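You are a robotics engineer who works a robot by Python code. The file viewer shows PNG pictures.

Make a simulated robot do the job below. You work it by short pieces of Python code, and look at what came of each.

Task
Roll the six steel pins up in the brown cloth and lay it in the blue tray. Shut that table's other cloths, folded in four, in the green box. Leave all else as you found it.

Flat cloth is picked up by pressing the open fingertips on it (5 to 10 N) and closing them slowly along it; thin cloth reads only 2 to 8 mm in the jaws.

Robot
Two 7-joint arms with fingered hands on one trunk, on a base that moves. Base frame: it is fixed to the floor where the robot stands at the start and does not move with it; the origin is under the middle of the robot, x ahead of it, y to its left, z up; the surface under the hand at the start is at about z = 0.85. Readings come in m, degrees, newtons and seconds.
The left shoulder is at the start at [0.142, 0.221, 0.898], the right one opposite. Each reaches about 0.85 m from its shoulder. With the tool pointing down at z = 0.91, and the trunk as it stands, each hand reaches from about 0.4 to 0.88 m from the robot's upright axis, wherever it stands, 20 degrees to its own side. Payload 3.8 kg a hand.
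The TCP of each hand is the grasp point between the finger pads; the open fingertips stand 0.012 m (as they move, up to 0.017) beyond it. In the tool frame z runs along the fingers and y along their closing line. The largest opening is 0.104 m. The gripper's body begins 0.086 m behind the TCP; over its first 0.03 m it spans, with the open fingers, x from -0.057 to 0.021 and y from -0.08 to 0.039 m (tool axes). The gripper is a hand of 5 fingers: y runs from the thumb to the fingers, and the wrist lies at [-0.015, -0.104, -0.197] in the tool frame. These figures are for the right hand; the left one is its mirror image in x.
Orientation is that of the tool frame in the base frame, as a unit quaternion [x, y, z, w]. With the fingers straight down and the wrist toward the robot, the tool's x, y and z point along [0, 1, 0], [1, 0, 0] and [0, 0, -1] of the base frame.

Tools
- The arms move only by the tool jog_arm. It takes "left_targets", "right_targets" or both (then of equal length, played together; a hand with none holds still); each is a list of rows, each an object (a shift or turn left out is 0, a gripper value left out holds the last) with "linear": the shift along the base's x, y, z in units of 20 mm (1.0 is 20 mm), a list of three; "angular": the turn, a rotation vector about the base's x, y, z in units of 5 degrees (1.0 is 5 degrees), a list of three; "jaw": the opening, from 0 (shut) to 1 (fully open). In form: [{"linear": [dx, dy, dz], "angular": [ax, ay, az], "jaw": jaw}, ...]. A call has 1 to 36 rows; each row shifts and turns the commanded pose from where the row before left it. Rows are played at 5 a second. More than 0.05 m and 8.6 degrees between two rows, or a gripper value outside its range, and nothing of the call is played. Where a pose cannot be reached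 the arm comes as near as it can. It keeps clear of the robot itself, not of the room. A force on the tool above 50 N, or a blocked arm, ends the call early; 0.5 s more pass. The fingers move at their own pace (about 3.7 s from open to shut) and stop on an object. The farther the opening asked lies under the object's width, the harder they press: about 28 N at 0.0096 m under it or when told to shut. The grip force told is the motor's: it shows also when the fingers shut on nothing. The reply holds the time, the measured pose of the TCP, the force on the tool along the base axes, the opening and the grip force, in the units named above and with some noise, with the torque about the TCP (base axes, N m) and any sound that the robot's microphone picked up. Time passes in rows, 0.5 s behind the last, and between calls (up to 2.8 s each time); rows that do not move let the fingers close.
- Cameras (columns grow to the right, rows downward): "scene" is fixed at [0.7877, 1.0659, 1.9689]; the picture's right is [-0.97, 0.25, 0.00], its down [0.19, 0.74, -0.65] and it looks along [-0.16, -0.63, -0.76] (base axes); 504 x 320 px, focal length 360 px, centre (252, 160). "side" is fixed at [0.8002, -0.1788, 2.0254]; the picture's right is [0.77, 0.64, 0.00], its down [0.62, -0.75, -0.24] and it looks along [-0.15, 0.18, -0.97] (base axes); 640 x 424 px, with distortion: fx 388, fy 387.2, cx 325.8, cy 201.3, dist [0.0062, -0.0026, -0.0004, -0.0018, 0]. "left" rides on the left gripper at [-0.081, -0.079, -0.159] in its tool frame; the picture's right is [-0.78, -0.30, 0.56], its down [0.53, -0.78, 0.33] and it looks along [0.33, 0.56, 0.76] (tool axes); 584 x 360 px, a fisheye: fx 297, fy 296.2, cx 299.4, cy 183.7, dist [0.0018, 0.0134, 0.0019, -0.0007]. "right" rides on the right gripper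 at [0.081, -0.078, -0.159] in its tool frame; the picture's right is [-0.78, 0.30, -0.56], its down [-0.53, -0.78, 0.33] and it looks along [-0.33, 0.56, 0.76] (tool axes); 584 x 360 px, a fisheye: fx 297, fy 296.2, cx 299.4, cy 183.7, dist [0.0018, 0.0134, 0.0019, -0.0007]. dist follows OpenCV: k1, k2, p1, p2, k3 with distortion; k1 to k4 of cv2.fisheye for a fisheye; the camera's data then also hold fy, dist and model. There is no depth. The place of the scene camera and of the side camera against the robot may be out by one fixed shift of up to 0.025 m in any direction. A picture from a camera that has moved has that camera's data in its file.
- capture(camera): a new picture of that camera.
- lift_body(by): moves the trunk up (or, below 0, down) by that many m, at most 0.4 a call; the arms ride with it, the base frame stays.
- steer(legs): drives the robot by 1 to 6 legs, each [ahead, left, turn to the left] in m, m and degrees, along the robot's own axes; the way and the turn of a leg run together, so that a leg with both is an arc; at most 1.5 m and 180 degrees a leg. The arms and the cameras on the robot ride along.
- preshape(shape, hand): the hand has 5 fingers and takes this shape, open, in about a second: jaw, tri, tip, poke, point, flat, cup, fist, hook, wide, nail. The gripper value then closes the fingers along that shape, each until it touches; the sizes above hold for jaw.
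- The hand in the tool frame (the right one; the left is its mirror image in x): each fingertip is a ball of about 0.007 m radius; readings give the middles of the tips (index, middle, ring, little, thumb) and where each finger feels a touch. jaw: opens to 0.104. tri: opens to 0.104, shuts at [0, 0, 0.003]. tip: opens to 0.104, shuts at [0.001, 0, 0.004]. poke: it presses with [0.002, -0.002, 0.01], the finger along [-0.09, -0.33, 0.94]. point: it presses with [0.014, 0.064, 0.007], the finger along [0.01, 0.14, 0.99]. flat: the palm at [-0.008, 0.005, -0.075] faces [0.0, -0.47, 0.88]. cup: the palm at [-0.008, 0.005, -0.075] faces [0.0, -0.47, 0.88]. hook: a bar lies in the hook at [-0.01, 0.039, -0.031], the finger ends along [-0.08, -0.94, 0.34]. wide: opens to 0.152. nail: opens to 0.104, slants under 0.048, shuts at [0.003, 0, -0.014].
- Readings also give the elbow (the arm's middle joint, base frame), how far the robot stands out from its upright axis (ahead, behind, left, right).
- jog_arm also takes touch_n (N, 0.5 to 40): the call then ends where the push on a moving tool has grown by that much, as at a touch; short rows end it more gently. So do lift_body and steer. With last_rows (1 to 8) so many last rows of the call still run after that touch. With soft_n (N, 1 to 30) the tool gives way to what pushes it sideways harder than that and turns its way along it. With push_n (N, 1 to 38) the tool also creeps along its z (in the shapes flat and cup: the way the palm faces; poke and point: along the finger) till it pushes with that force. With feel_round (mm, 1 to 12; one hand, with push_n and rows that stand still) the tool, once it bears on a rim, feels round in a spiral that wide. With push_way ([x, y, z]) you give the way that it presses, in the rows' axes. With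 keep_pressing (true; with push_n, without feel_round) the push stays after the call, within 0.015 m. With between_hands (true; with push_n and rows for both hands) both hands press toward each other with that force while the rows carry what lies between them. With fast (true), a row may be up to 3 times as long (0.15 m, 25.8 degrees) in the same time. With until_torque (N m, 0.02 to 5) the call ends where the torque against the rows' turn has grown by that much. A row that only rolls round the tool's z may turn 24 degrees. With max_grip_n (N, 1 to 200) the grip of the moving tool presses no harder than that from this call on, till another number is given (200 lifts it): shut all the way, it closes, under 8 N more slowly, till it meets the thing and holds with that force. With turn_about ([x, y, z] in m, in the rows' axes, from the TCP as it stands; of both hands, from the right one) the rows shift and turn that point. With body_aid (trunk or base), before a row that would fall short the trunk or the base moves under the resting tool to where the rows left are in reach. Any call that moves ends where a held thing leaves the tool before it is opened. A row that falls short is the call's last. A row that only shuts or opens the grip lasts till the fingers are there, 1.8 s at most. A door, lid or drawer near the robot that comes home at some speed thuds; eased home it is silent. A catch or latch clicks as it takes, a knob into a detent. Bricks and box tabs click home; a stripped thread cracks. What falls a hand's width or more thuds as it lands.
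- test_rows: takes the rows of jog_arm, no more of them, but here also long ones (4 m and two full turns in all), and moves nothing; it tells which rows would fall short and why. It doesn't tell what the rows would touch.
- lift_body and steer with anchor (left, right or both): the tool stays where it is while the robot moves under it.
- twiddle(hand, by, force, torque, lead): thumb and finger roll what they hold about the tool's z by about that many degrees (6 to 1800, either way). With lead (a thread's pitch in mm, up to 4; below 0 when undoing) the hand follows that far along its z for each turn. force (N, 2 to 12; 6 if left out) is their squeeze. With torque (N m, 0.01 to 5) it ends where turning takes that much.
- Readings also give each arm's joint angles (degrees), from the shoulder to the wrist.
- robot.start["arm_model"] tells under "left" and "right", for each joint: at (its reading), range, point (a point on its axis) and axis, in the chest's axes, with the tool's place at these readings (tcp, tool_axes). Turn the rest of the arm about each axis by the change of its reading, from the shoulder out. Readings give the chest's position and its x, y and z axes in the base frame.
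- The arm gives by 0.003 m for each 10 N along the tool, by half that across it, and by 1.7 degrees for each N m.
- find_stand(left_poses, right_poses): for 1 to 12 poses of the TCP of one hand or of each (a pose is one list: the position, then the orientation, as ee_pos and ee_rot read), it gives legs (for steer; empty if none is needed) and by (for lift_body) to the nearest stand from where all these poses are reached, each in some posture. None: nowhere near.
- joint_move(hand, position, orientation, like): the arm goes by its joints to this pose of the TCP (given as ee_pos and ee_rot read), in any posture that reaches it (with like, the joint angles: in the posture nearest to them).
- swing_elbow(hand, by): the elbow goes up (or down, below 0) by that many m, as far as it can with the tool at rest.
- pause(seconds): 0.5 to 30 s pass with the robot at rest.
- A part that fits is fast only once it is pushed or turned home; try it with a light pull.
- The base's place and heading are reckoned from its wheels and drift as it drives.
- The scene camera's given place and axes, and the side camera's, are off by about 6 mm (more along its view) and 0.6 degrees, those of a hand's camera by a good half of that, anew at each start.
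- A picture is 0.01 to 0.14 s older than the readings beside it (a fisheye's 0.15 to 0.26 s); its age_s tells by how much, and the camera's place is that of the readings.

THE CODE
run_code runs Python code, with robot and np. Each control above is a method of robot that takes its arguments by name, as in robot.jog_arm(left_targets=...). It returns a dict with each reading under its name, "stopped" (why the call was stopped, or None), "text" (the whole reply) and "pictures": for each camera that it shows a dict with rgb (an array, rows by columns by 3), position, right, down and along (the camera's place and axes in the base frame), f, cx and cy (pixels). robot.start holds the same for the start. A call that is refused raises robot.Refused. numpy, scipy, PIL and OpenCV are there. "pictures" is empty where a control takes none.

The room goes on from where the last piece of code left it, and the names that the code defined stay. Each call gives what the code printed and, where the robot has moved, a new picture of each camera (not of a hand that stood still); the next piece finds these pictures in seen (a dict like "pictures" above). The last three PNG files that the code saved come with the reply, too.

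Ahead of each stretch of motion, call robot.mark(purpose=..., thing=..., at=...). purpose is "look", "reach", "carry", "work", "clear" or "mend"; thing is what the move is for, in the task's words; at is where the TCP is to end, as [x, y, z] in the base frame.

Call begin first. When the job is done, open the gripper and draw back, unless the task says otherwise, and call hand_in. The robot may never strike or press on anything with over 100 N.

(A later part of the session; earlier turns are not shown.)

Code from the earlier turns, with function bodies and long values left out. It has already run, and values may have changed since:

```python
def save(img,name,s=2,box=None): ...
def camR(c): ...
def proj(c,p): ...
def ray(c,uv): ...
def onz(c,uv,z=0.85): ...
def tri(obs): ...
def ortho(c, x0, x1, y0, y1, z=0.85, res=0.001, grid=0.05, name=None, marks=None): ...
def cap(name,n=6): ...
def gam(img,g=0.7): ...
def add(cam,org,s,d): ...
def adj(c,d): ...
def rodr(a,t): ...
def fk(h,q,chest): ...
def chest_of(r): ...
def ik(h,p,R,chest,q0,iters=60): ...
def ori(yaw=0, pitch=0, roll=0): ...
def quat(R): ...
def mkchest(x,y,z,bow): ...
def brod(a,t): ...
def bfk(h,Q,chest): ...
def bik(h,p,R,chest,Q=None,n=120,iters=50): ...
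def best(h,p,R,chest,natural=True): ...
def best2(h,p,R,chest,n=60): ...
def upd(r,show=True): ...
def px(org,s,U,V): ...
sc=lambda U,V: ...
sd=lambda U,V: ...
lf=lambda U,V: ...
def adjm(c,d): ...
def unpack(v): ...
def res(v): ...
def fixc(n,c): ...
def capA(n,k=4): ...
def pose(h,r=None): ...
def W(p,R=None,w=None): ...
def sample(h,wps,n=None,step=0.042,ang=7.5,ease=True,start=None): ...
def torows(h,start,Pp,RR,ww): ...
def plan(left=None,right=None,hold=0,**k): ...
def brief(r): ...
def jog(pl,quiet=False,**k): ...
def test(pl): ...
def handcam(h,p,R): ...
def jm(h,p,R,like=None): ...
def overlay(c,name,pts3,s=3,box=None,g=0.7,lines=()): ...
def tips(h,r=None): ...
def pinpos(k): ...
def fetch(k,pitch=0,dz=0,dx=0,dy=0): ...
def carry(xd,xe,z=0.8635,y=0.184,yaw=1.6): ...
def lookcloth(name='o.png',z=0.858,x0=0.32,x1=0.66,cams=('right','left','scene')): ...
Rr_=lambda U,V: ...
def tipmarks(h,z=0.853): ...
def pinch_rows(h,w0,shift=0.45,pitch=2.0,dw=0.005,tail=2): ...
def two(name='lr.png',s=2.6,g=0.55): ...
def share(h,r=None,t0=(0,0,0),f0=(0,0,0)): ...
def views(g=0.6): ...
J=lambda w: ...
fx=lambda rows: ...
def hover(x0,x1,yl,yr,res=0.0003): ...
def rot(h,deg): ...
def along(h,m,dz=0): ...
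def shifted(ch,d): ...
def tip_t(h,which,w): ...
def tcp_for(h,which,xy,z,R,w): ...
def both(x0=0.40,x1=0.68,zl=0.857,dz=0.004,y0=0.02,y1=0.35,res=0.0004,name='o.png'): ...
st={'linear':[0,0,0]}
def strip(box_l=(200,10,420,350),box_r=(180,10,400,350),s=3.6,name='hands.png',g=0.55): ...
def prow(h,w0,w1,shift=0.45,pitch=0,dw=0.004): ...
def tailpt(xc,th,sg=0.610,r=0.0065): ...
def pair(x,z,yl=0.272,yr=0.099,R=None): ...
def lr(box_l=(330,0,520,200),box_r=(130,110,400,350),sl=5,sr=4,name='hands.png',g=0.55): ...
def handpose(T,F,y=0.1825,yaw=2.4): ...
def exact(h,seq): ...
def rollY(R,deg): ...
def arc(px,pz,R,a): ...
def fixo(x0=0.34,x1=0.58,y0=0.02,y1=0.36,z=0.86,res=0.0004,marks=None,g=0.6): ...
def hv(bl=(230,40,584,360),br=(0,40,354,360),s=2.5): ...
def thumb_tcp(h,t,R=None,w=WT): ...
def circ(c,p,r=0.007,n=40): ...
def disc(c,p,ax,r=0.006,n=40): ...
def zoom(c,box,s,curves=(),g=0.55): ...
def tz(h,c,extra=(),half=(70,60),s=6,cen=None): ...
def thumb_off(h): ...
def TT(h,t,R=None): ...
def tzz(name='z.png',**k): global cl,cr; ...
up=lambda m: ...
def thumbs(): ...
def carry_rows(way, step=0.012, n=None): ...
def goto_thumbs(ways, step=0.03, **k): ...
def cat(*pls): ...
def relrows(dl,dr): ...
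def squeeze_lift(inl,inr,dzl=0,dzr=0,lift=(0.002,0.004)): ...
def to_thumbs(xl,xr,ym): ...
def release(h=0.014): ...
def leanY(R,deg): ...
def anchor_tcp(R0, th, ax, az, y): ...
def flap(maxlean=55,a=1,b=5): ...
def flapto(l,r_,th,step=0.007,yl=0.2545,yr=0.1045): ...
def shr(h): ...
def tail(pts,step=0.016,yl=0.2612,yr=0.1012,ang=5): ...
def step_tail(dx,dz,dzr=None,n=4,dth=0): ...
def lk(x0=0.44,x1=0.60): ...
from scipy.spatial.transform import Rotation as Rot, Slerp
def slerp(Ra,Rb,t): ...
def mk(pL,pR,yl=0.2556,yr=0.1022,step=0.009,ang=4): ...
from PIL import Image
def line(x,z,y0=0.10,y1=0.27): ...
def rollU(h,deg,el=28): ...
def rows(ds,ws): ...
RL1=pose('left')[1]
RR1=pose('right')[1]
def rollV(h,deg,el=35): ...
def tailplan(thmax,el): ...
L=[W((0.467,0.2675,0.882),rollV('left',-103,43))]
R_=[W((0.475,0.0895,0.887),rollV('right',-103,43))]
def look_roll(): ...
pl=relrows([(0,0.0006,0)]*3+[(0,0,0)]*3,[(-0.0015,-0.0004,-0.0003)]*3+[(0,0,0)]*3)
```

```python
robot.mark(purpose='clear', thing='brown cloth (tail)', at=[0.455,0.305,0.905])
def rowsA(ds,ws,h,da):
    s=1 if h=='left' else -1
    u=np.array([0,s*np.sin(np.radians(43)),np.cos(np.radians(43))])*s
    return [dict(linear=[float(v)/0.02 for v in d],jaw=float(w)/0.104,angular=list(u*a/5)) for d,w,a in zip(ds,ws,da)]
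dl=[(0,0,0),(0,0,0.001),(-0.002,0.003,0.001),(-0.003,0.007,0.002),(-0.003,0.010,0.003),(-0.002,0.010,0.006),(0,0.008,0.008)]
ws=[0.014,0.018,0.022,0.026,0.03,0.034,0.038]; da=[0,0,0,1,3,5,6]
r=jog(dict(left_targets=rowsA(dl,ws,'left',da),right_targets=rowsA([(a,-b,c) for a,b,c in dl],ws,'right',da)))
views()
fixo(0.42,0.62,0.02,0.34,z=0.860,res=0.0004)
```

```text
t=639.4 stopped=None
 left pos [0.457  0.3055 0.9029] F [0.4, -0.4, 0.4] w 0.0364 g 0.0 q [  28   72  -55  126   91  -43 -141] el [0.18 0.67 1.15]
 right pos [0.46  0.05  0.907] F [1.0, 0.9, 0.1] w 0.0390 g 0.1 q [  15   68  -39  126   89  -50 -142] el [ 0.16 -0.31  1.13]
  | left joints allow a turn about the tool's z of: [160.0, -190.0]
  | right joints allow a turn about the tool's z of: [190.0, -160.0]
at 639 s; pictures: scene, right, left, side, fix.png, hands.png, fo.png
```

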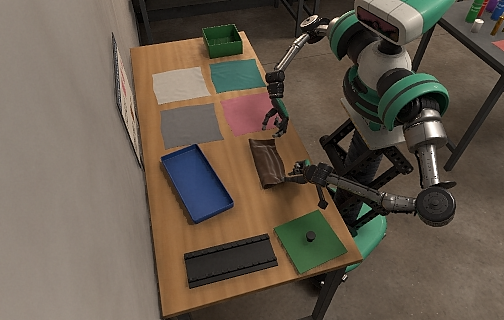

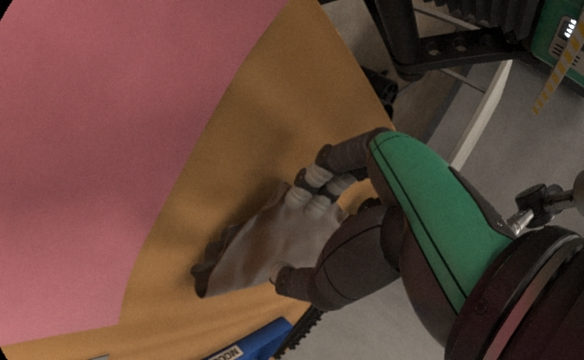

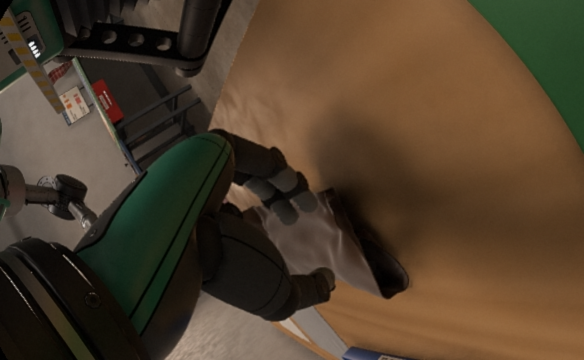

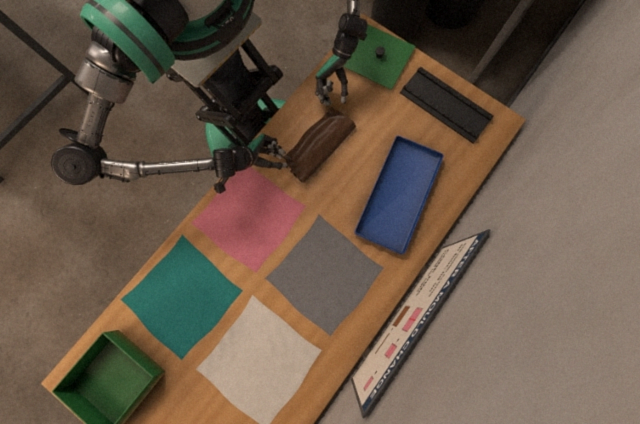

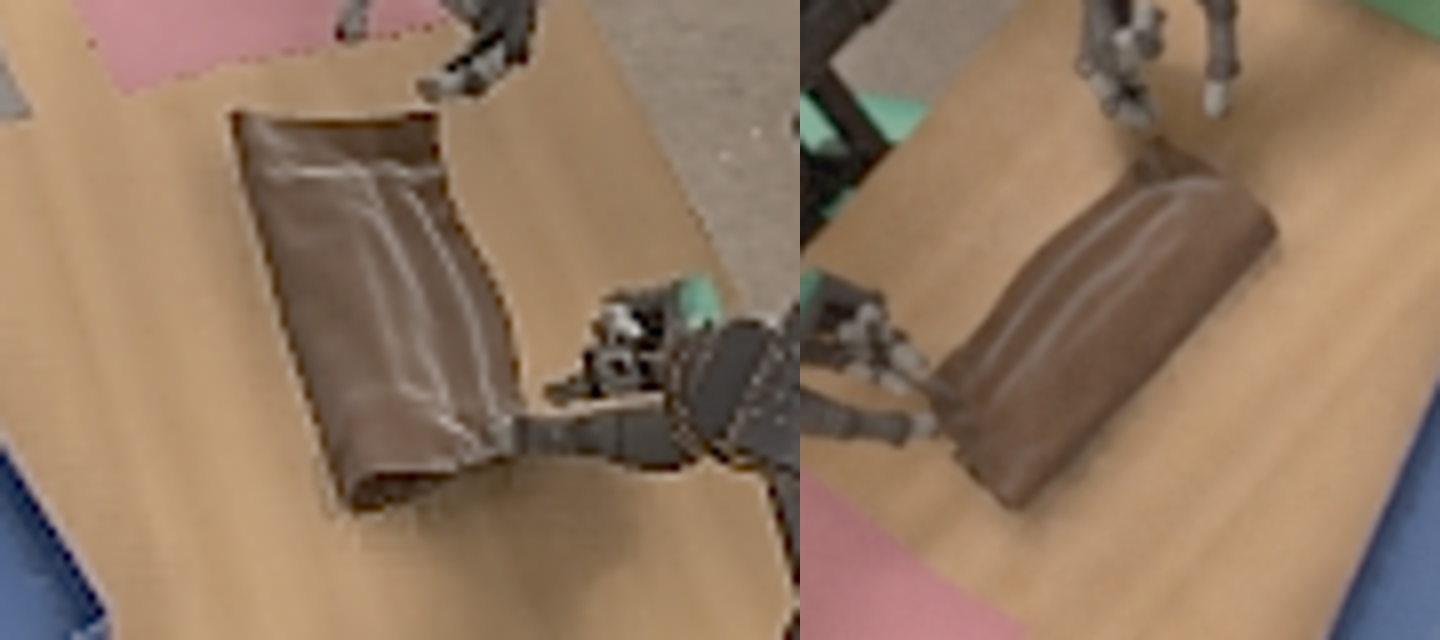

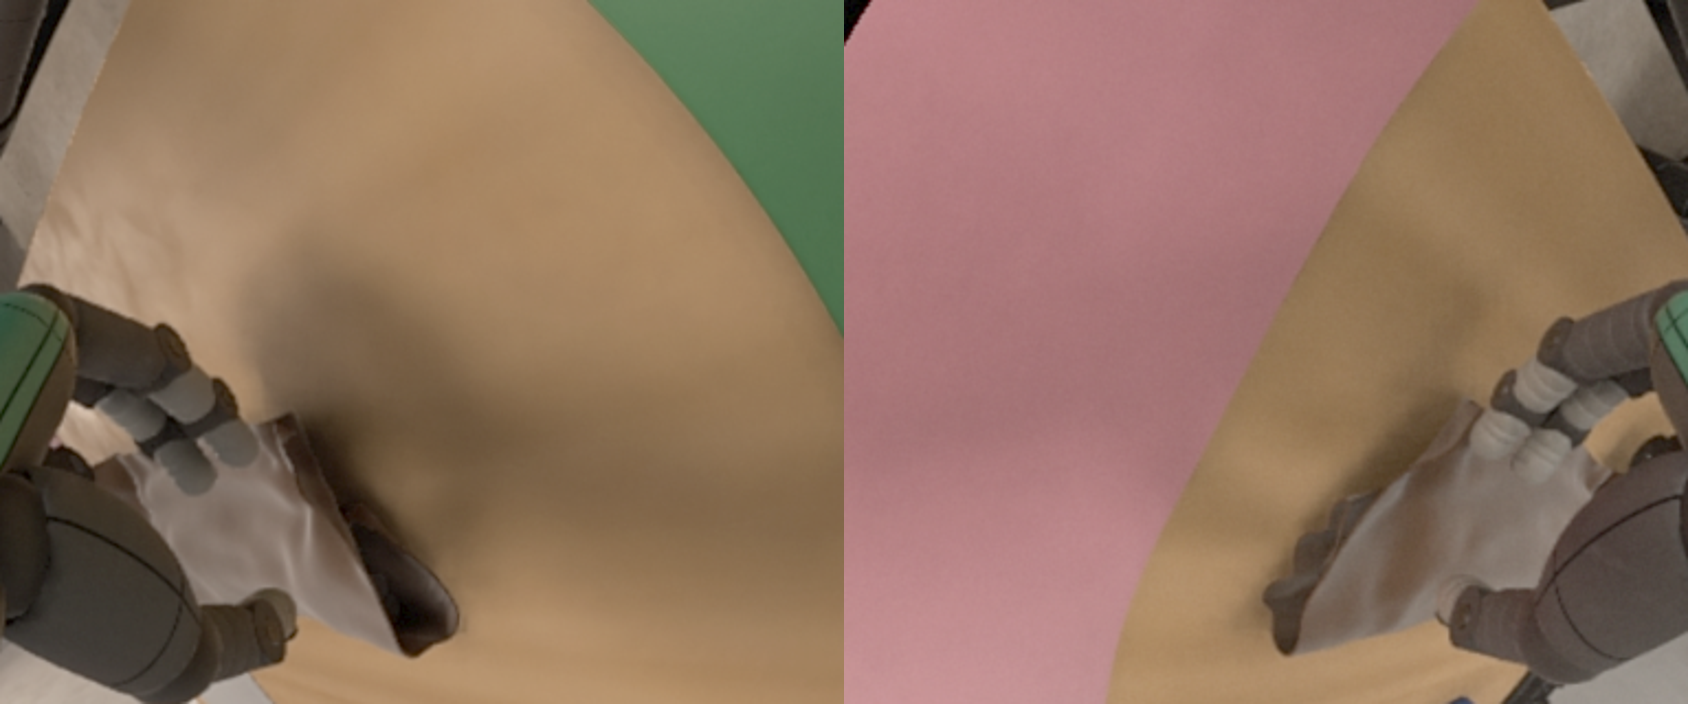

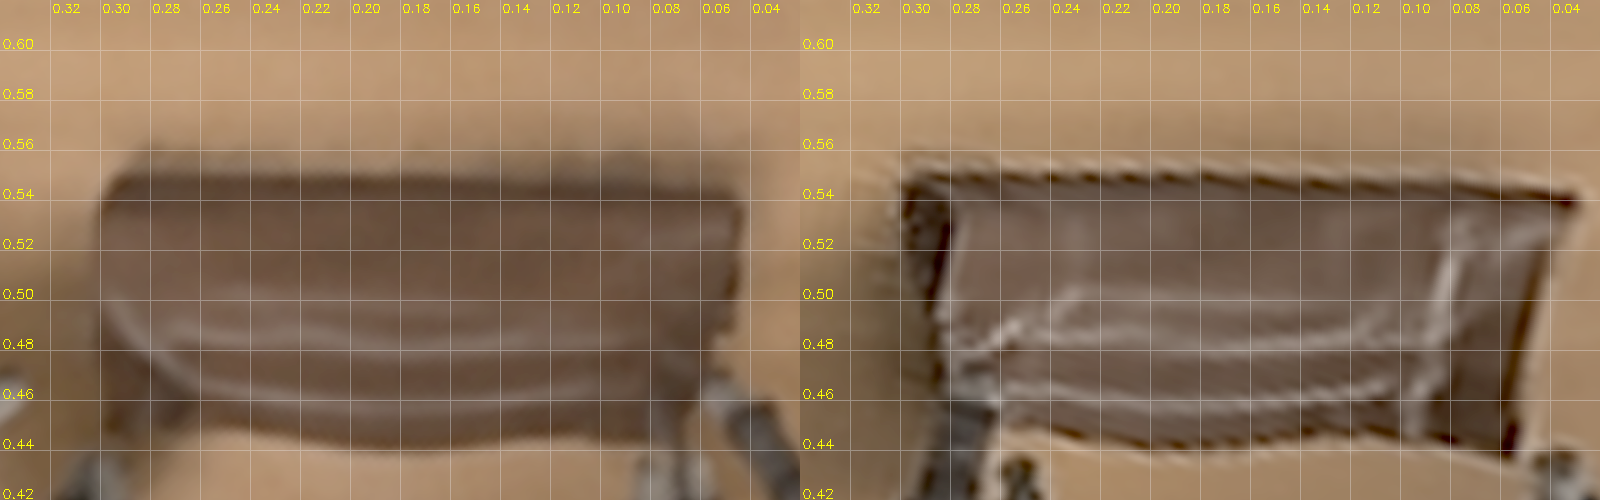

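```python
R00=np.array([[0,1,0],[1,0,0],[0,0,-1]],float).T
def Rg(h,yaw=0,pitch=0,roll=16):
    s=-1 if h=='left' else 1
    return (Rot.from_euler('z',yaw,degrees=True)*Rot.from_euler('y',-pitch,degrees=True)*Rot.from_euler('x',s*roll,degrees=True)).as_matrix()@R00
def rollW(h,deg,el):
    s=1 if h=='left' else -1
    u=np.array([0,s*np.sin(np.radians(el)),np.cos(np.radians(el))])*s
    return Rot.from_rotvec(u*np.radians(deg)).as_matrix()@(RL1 if h=='left' else RR1)
def approach(roll=16,sp=0.0625):
    yl,yr=0.185+sp,0.185-sp
    L=[W((0.465,0.305,0.925),rollW('left',-45,35),0.05),W((0.485,0.29,0.935),rollW('left',15,30),0.065),W((0.51,0.265,0.925),Rg('left',-25,0,roll),0.076),W((0.5165,yl,0.905),Rg('left',0,0,roll),0.076)]
    R_=[W((0.468,0.055,0.929),rollW('right',-45,35),0.05),W((0.488,0.075,0.939),rollW('right',15,30),0.065),W((0.513,0.105,0.929),Rg('right',25,0,roll),0.076),W((0.5195,yr,0.909),Rg('right',0,0,roll),0.076)]
    return L,R_
def placeposes(c,yaw,pitch,roll=16,sp=0.0625,dz=0.0045,dx=0.003):
    a=np.array([-np.sin(np.radians(yaw)),np.cos(np.radians(yaw)),0]); c=np.array(c,float)
    return W(c+sp*a,Rg('left',yaw,pitch,roll)),W(c-sp*a+[dx,0,dz],Rg('right',yaw,pitch,roll))
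for roll in (12,16,20):
    L,R_=approach(roll)
    for c,yaw,p in [((0.5165,0.185,0.863),0,0),((0.5165,0.185,0.93),0,10),((0.68,0.2,0.95),8,30),((0.83,0.225,0.915),15.5,40),((0.795,0.217,0.875),15.5,15)]:
        a,b=placeposes(c,yaw,p,roll); L.append(a); R_.append(b)
    pl=plan(left=L,right=R_,step=0.06,ang=20)
    print(roll,len(pl['left_targets']),robot.test_rows(**pl)['text'][:900]); print()
```

```text
Traceback (most recent call last):
  File "code274", line 22, in <module>
    print(roll,len(pl['left_targets']),robot.test_rows(**pl)['text'][:900]); print()
                                       ~~~~~~~~~~~~~~~^^^^^^
Refused: the rows must be a list of 1 to 36 entries
at 639 s; pictures: none, as the robot has not moved
```

```python
def longrows(h,ws):
    p,R=pose(h); out=[]
    for w in ws:
        Rn=w['R'] if w['R'] is not None else R
        out.append(dict(linear=list((w['p']-p)/0.02),angular=list(np.degrees(Rot.from_matrix(Rn@R.T).as_rotvec())/5)))
        p,R=w['p'],Rn
    return out
def tl(L=None,R_=None,n=900):
    k={}
    if L: k['left_targets']=longrows('left',L)
    if R_: k['right_targets']=longrows('right',R_)
    t=robot.test_rows(**k)['text']
    return '\n'.join(l for l in t.split('\n') if 'fingertips' not in l)[:n]
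for roll in (12,16,20):
    L,R_=approach(roll)
    for c,yaw,p in [((0.5165,0.185,0.863),0,0),((0.5165,0.185,0.93),0,10),((0.68,0.2,0.95),8,30),((0.83,0.225,0.915),15.5,40),((0.795,0.217,0.875),15.5,15)]:
        a,b=placeposes(c,yaw,p,roll); L.append(a); R_.append(b)
    print(roll,tl(L,R_,1500)); print()
```

```text
12 every row is in reach

16 every row is in reach

20 right hand would fall short: row 8 (row 8: the arm is stretched; short by 0.003 m and 0.0 degrees; another posture of the arm reaches the last pose; with body_aid the robot looks for a place from which the rows are in reach)
at 639 s; pictures: scene, side
```

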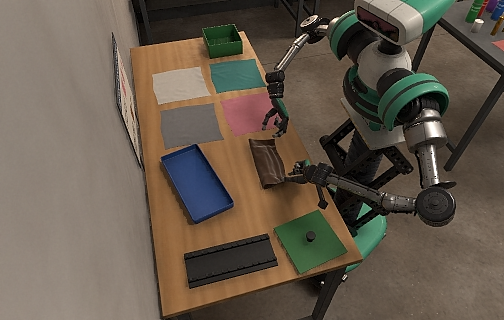

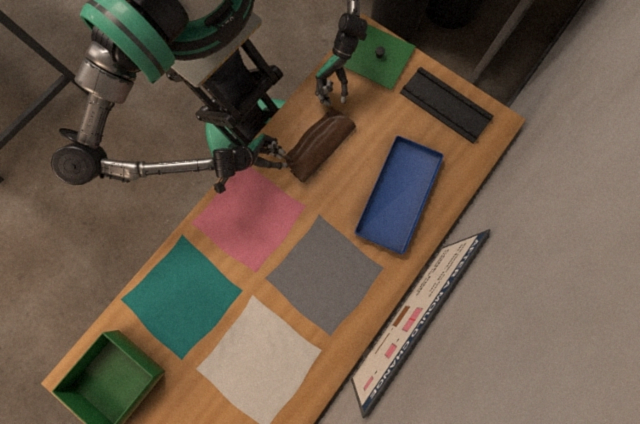

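```python
robot.mark(purpose='reach', thing='rolled brown cloth', at=[0.5165,0.2475,0.863])
L,R_=approach(16)
pl=plan(left=L,right=R_,step=0.03,ang=8.4)
print(len(pl['left_targets']))
r=jog(pl)
views()
both(0.42,0.60,zl=0.860,res=0.00035,y0=0.03,y1=0.33)
```

```text
24
t=644.7 stopped=None
 left pos [0.5173 0.2474 0.9056] F [0.5, -0.3, -0.2] w 0.0759 g 0.0 q [ 30  45 -53 124  22 -70  70] el [0.24 0.59 1.06]
 right pos [0.5203 0.1228 0.9086] F [1.0, 0.3, 0.3] w 0.0731 g 0.1 q [ 20  35 -42 123  18 -74  59] el [ 0.21 -0.19  1.01]
  | left joints allow a turn about the tool's z of: [230.0, -110.0]
  | right joints allow a turn about the tool's z of: [50.0, -230.0]
at 645 s; pictures: scene, right, left, side, fix.png, hands.png, o.png
```

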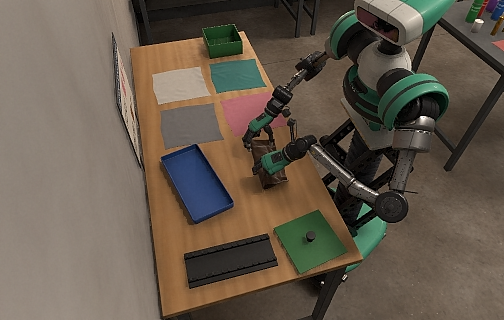

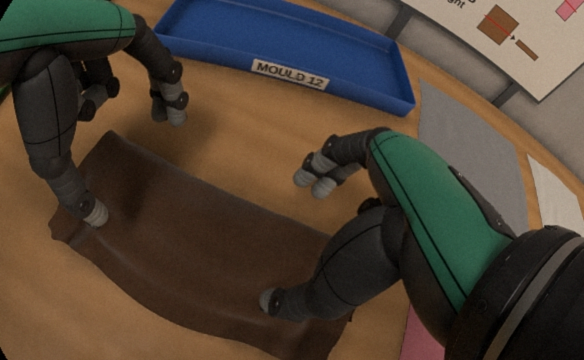

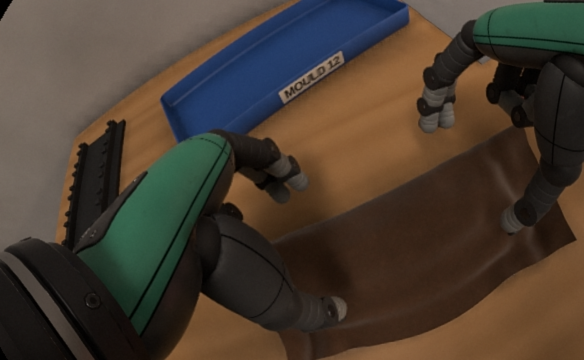

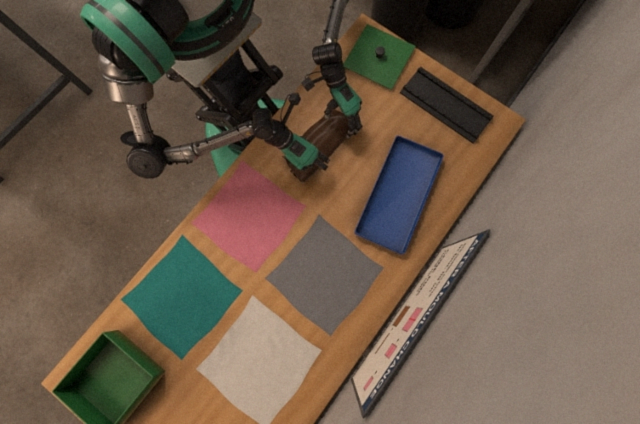

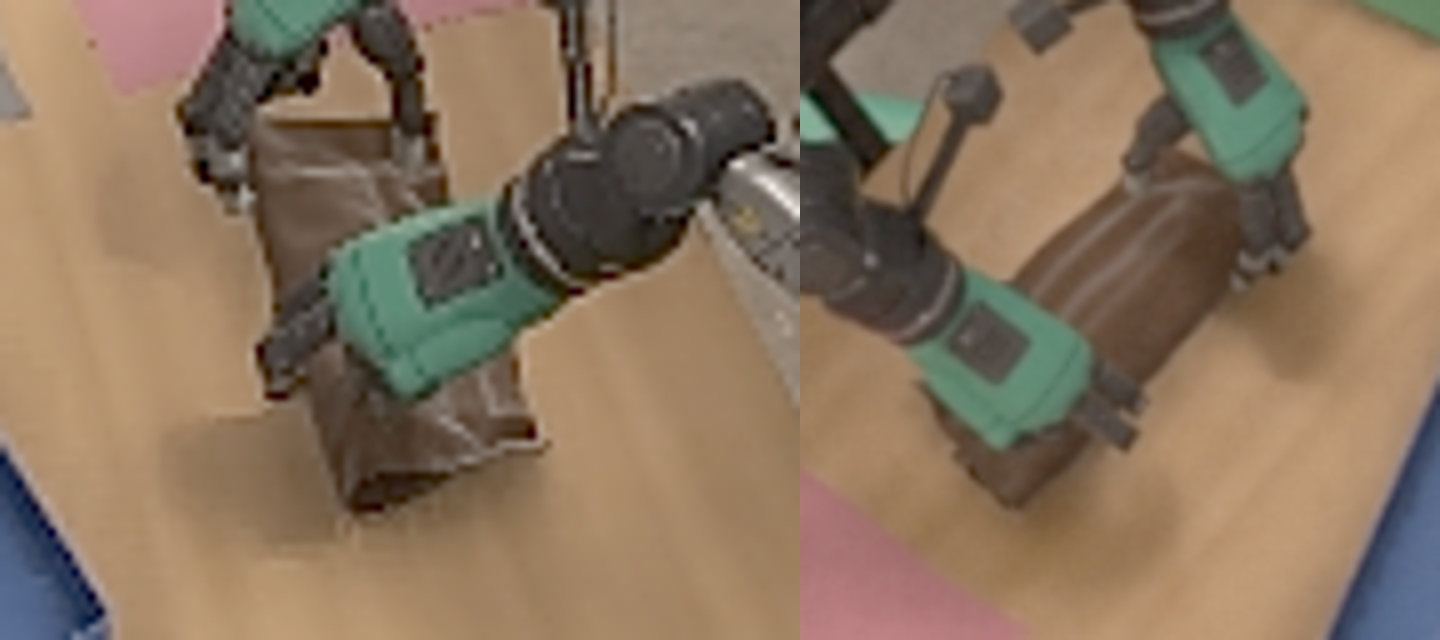

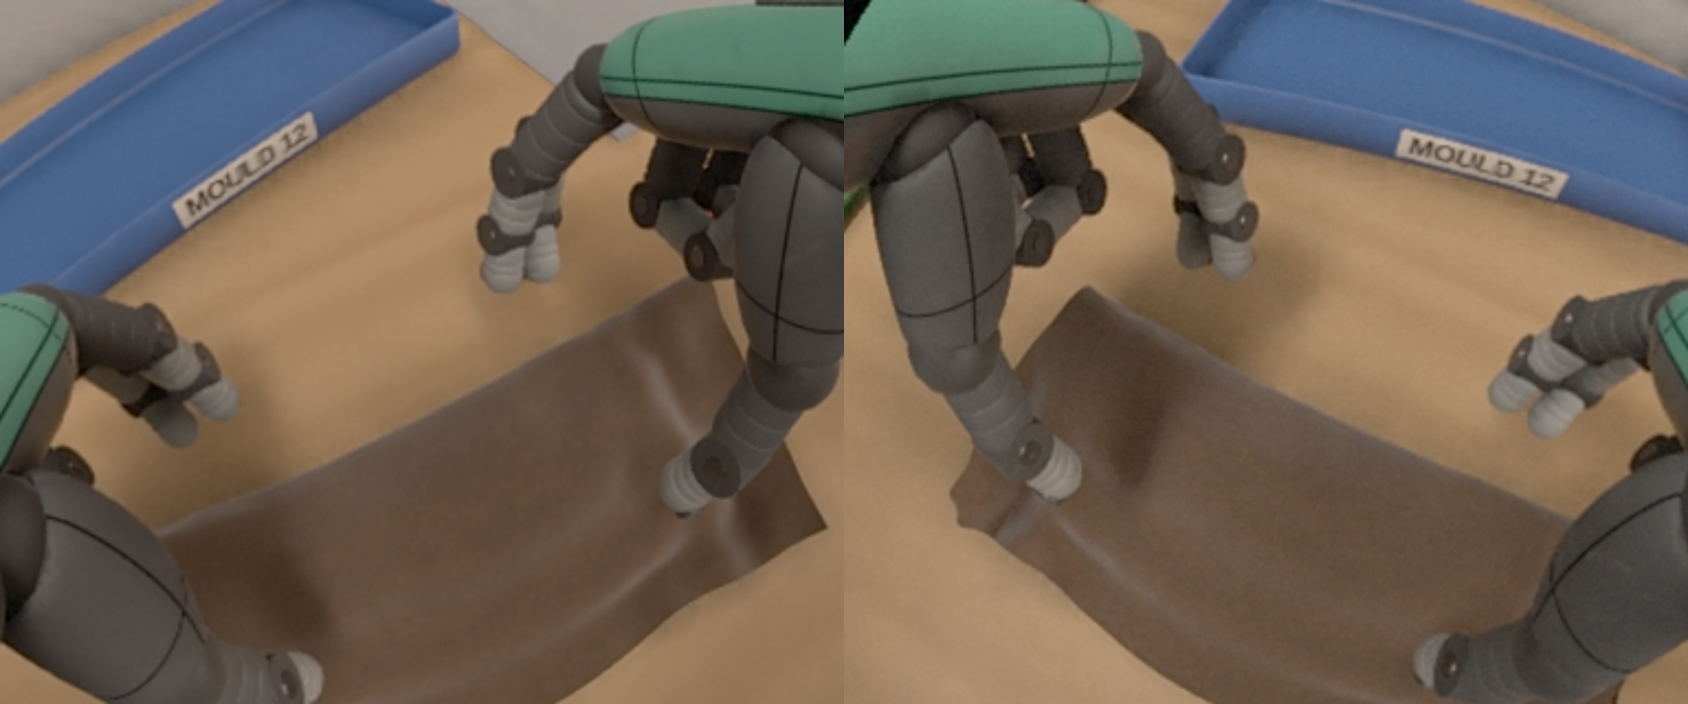

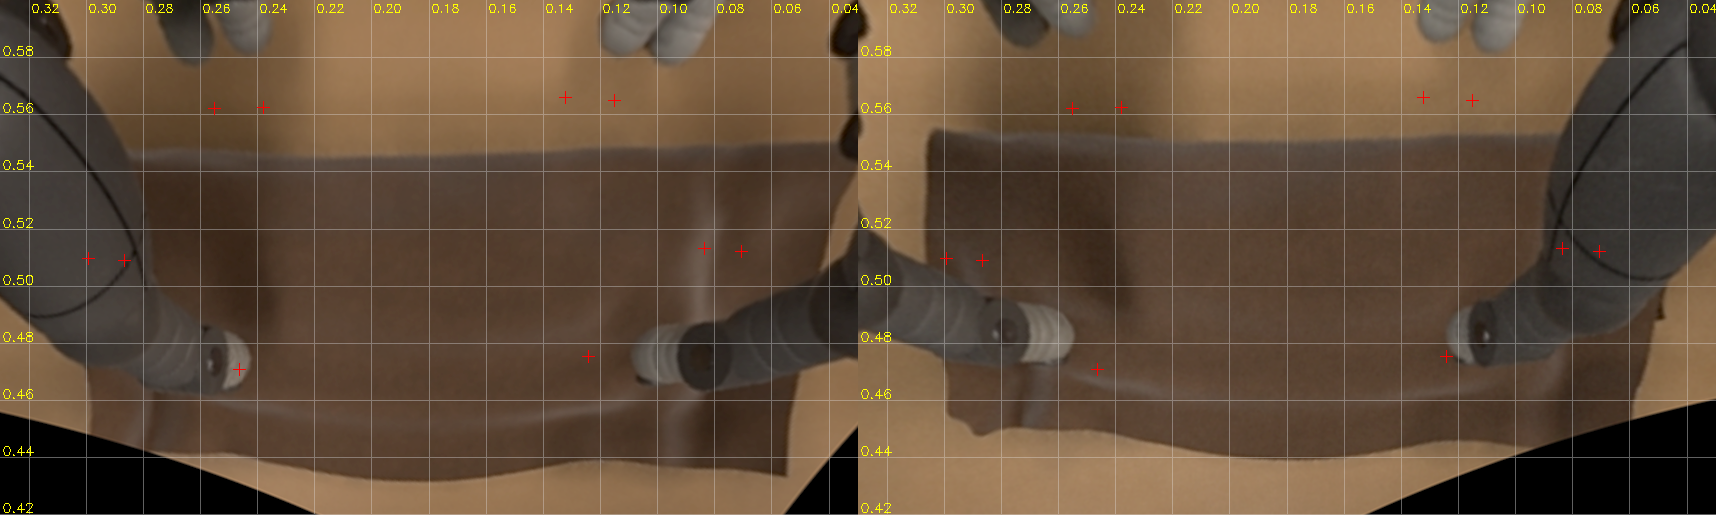

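```python
pl=plan(left=[W((0.5185,0.2475,0.875),Rg('left'),0.076),W((0.5195,0.2475,0.8635),Rg('left'),0.076)],right=[W((0.5200,0.1225,0.879),Rg('right'),0.075),W((0.5205,0.1225,0.868),Rg('right'),0.075)],step=0.009,hold=3)
r=jog(pl,touch_n=2.5)
print(tips('left')[[0,1,4]],tips('right')[[0,1,4]])
views()
```

```text
t=647.3 stopped=None
 left pos [0.5188 0.2472 0.8634] F [0.4, 0.0, 0.5] w 0.0757 g 0.0 q [ 28  44 -56 119  19 -64  70] el [0.23 0.59 1.05]
 right pos [0.5202 0.1224 0.8683] F [1.1, 0.2, 1.2] w 0.0733 g 0.0 q [ 18  35 -43 118  15 -68  59] el [ 0.2  -0.19  1.01]
  | left_mean force: [0.26, 0.1, 0.4]
  | left_touch: [-, [0.0128, 0.0448, 0.0114], -, -, -]
  | right_mean force: [0.93, 0.12, 1.11]
  | right_touch: [-, [-0.0127, 0.0457, 0.0116], -, -, -]
  | left joints allow a turn about the tool's z of: [50.0, -70.0]
  | right joints allow a turn about the tool's z of: [70.0, -220.0]
[[0.5639 0.237  0.862 ]
 [0.5637 0.2544 0.8564]
 [0.4723 0.2468 0.8608]] [[0.5658 0.132  0.8663]
 [0.565  0.1147 0.8622]
 [0.4745 0.1228 0.8649]]
at 647 s; pictures: scene, right, left, side, fix.png, hands.png
```

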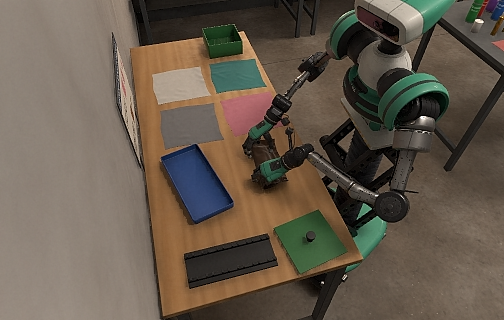

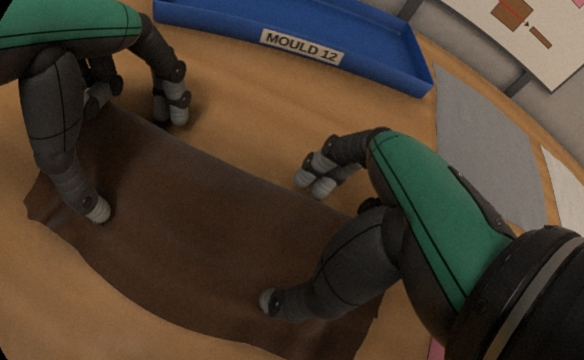

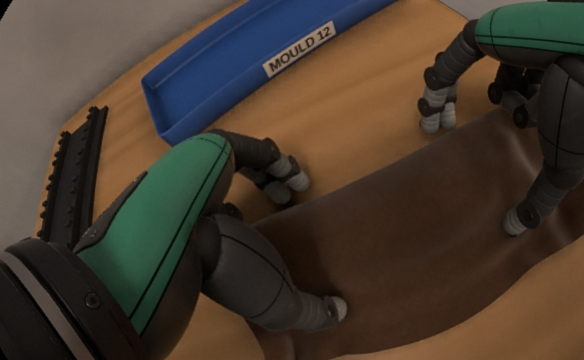

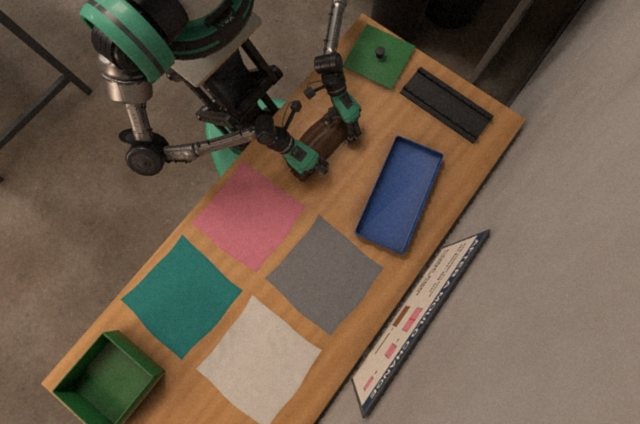

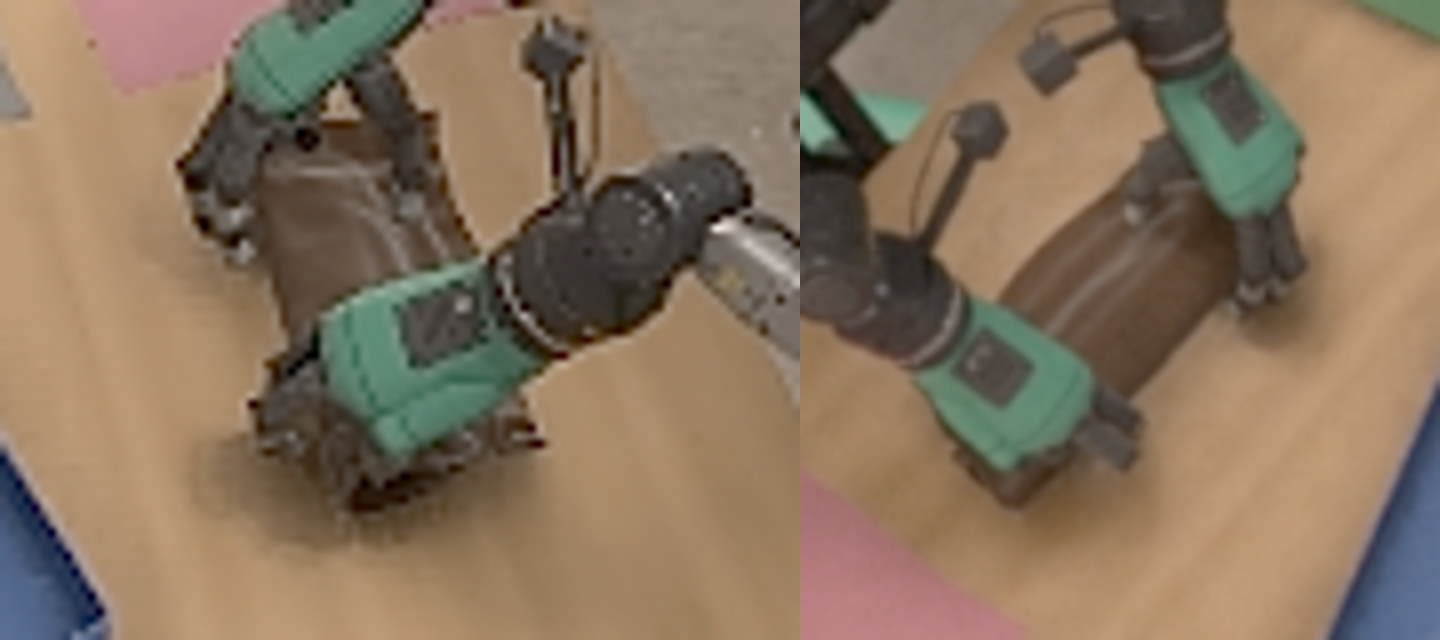

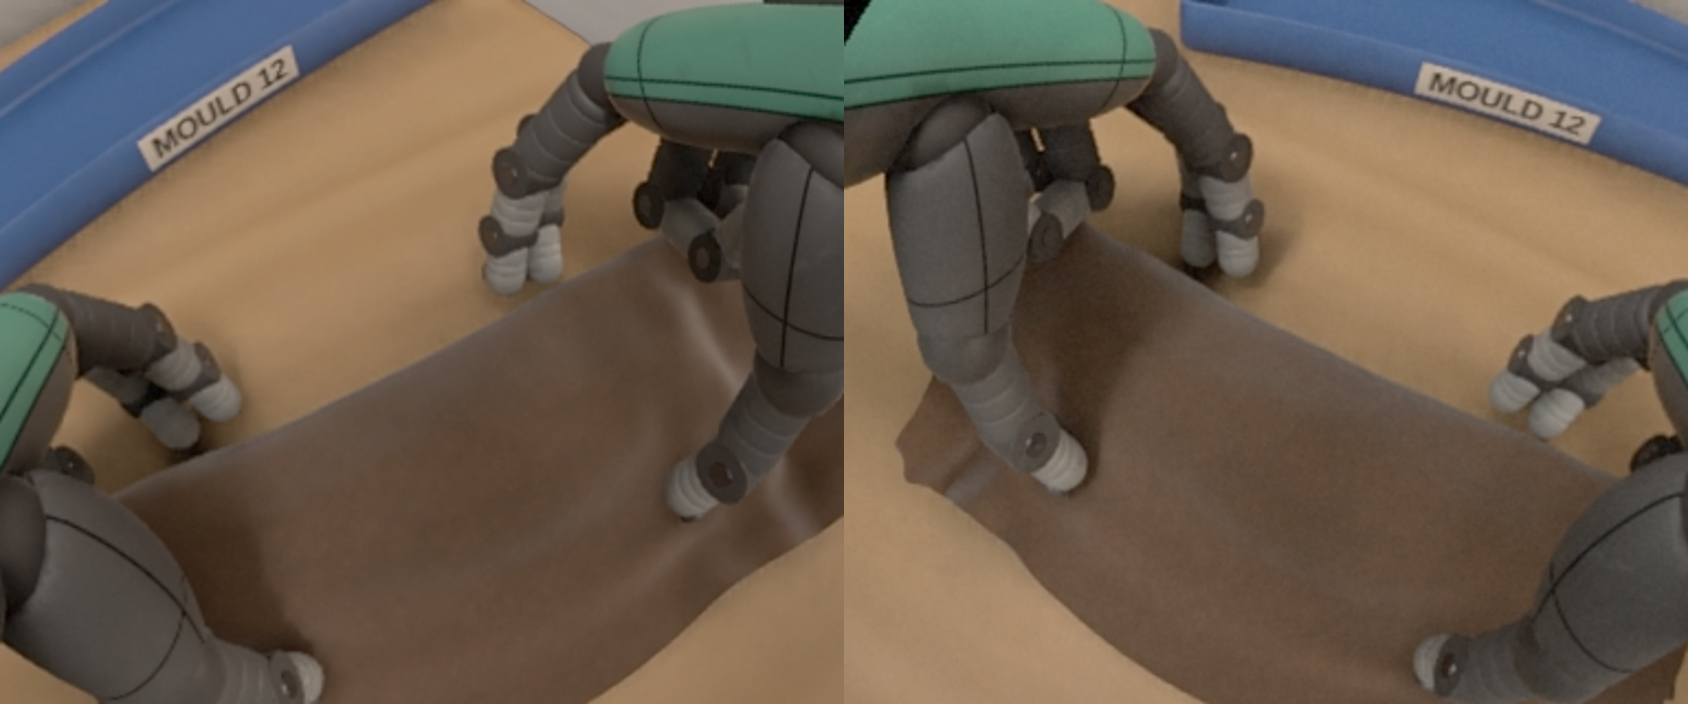

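```python
robot.mark(purpose='carry', thing='rolled brown cloth', at=[0.78,0.277,0.875])
def crow(dx,dz,dp,w0,w1,n):
    return [dict(linear=[dx/n/0.02,0,dz/n/0.02],angular=[0,-dp/n/5,0],jaw=(w0+(w1-w0)*(i+1)/n)/0.104) for i in range(n)]
r=jog(dict(left_targets=crow(0.0015,-0.0006,1.8,0.076,0.052,6)+[st]*2,right_targets=crow(0,0.0,1.2,0.0745,0.052,6)+[st]*2),max_grip_n=12)
print(tips('left')[[0,1,4]],tips('right')[[0,1,4]])
views()
```

```text
t=649.4 stopped=None
 left pos [0.5203 0.2473 0.8647] F [0.8, -0.2, 3.3] w 0.0444 g 1.6 q [ 28  44 -56 119  16 -63  70] el [0.23 0.59 1.05]
 right pos [0.52   0.1226 0.8685] F [0.8, 0.5, 0.2] w 0.0525 g 0.1 q [ 17  35 -43 119  14 -67  59] el [ 0.2  -0.19  1.01]
  | left_mean force: [-0.1, 0.17, 3.43]
  | right_mean force: [0.77, 0.45, 0.24]
  | left joints allow a turn about the tool's z of: [50.0, -70.0]
  | right joints allow a turn about the tool's z of: [70.0, -220.0]
[[0.5488 0.2366 0.8636]
 [0.5513 0.2535 0.8594]
 [0.491  0.2465 0.8616]] [[0.5523 0.1327 0.8683]
 [0.5537 0.1155 0.8628]
 [0.4866 0.1235 0.8651]]
at 650 s; pictures: scene, right, left, side, fix.png, hands.png
```

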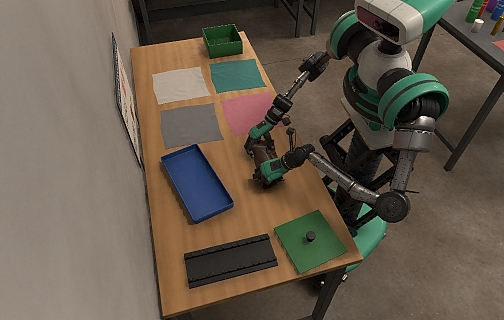

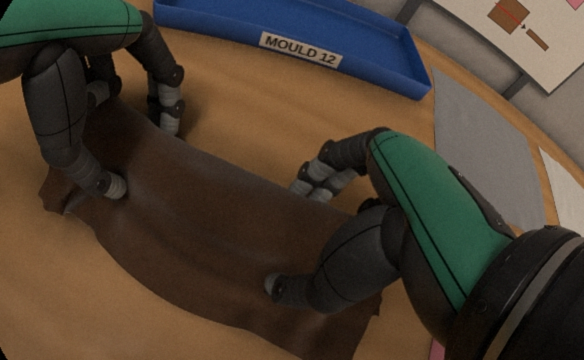

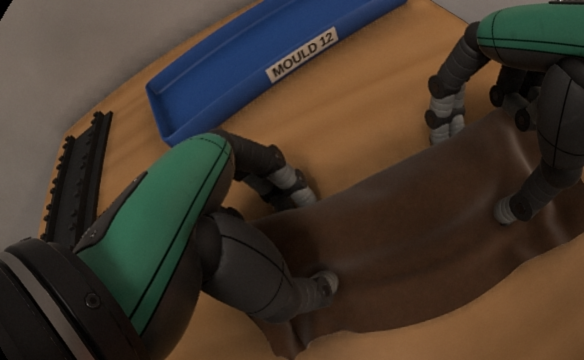

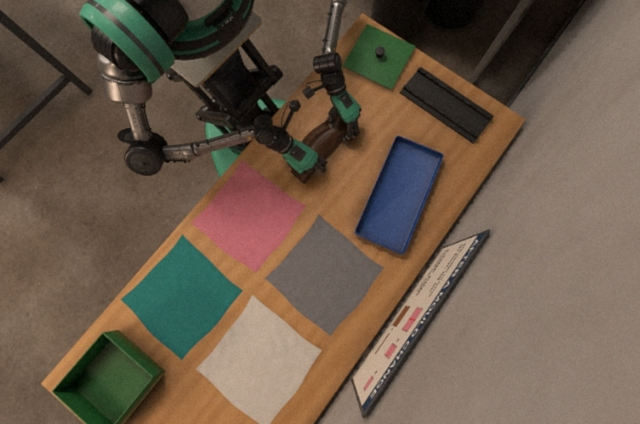

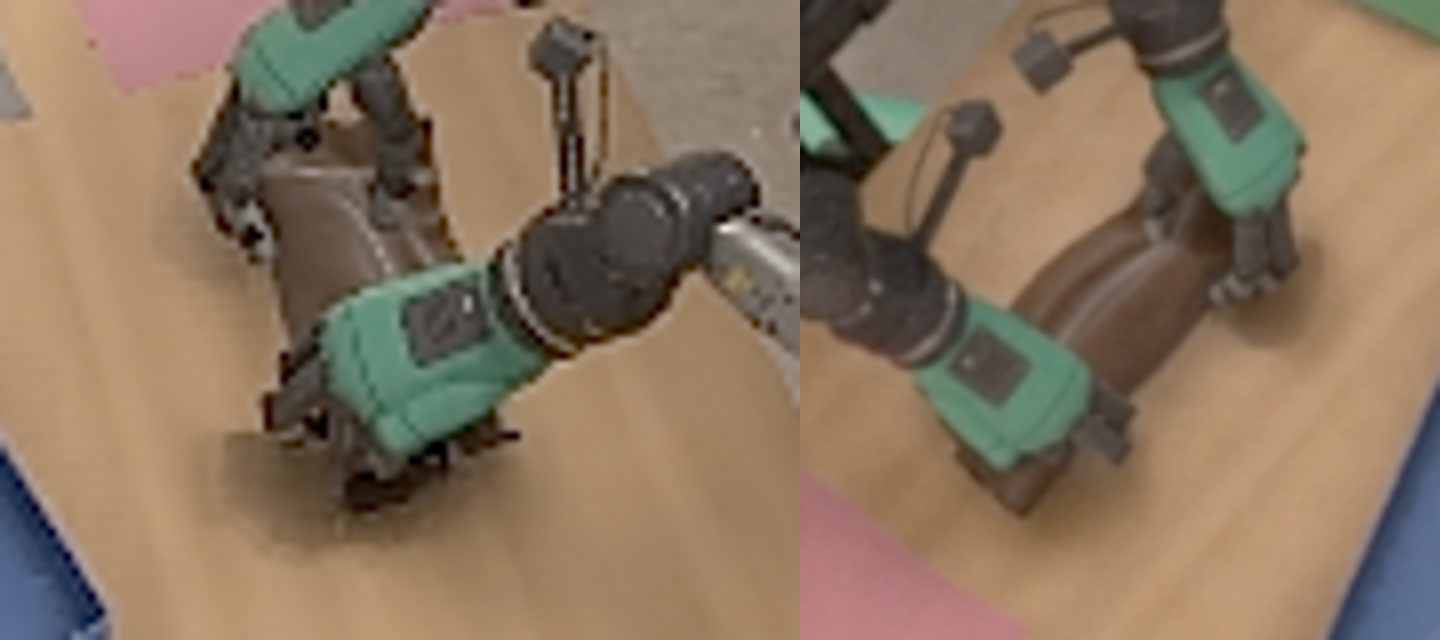

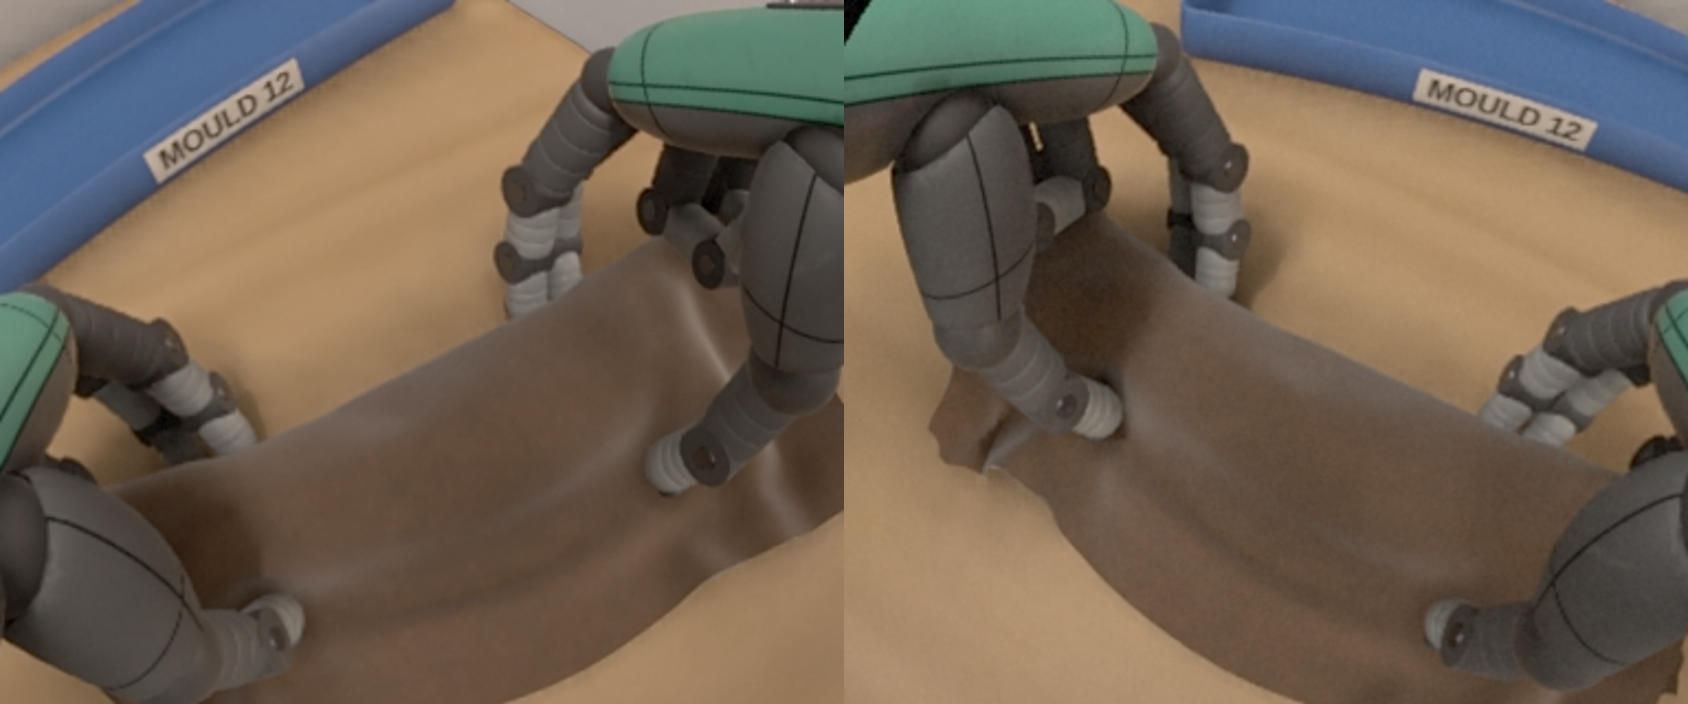

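```python
r=jog(dict(left_targets=[dict(linear=[0,0,0],jaw=0.044/0.104)]*2+[dict(linear=[0,0,0],jaw=0.02/0.104)]+[st]*3,
           right_targets=[dict(linear=[0,0,0],angular=[0,-1.0/5,0],jaw=0.049/0.104),dict(linear=[0,0,0],jaw=0.046/0.104),dict(linear=[0,0,0],jaw=0.02/0.104)]+[st]*3),push_n=5,max_grip_n=12)
print(tips('left')[[0,1,4]],tips('right')[[0,1,4]])
views()
```

```text
t=653.0 stopped=None
 left pos [0.5202 0.2467 0.8644] F [0.3, 0.7, 6.3] w 0.0428 g 7.4 q [ 27  44 -56 119  16 -63  71] el [0.23 0.59 1.05]
 right pos [0.5206 0.1226 0.8676] F [2.5, -1.0, 4.2] w 0.0417 g 12.2 q [ 16  35 -44 119  12 -66  60] el [ 0.19 -0.19  1.01]
  | left_mean force: [0.51, 0.29, 5.71]
  | right_mean force: [2.05, -1.07, 5.26]
  | right_touch: [-, -, -, -, [-0.0003, -0.023, 0.0047]]
  | left joints allow a turn about the tool's z of: [50.0, -70.0]
  | right joints allow a turn about the tool's z of: [80.0, -230.0]
[[0.5473 0.2364 0.8638]
 [0.5512 0.253  0.8592]
 [0.4915 0.2465 0.8606]] [[0.5488 0.1326 0.8668]
 [0.5514 0.116  0.8633]
 [0.4927 0.1234 0.8637]]
at 653 s; pictures: scene, right, side, fix.png, hands.png
```

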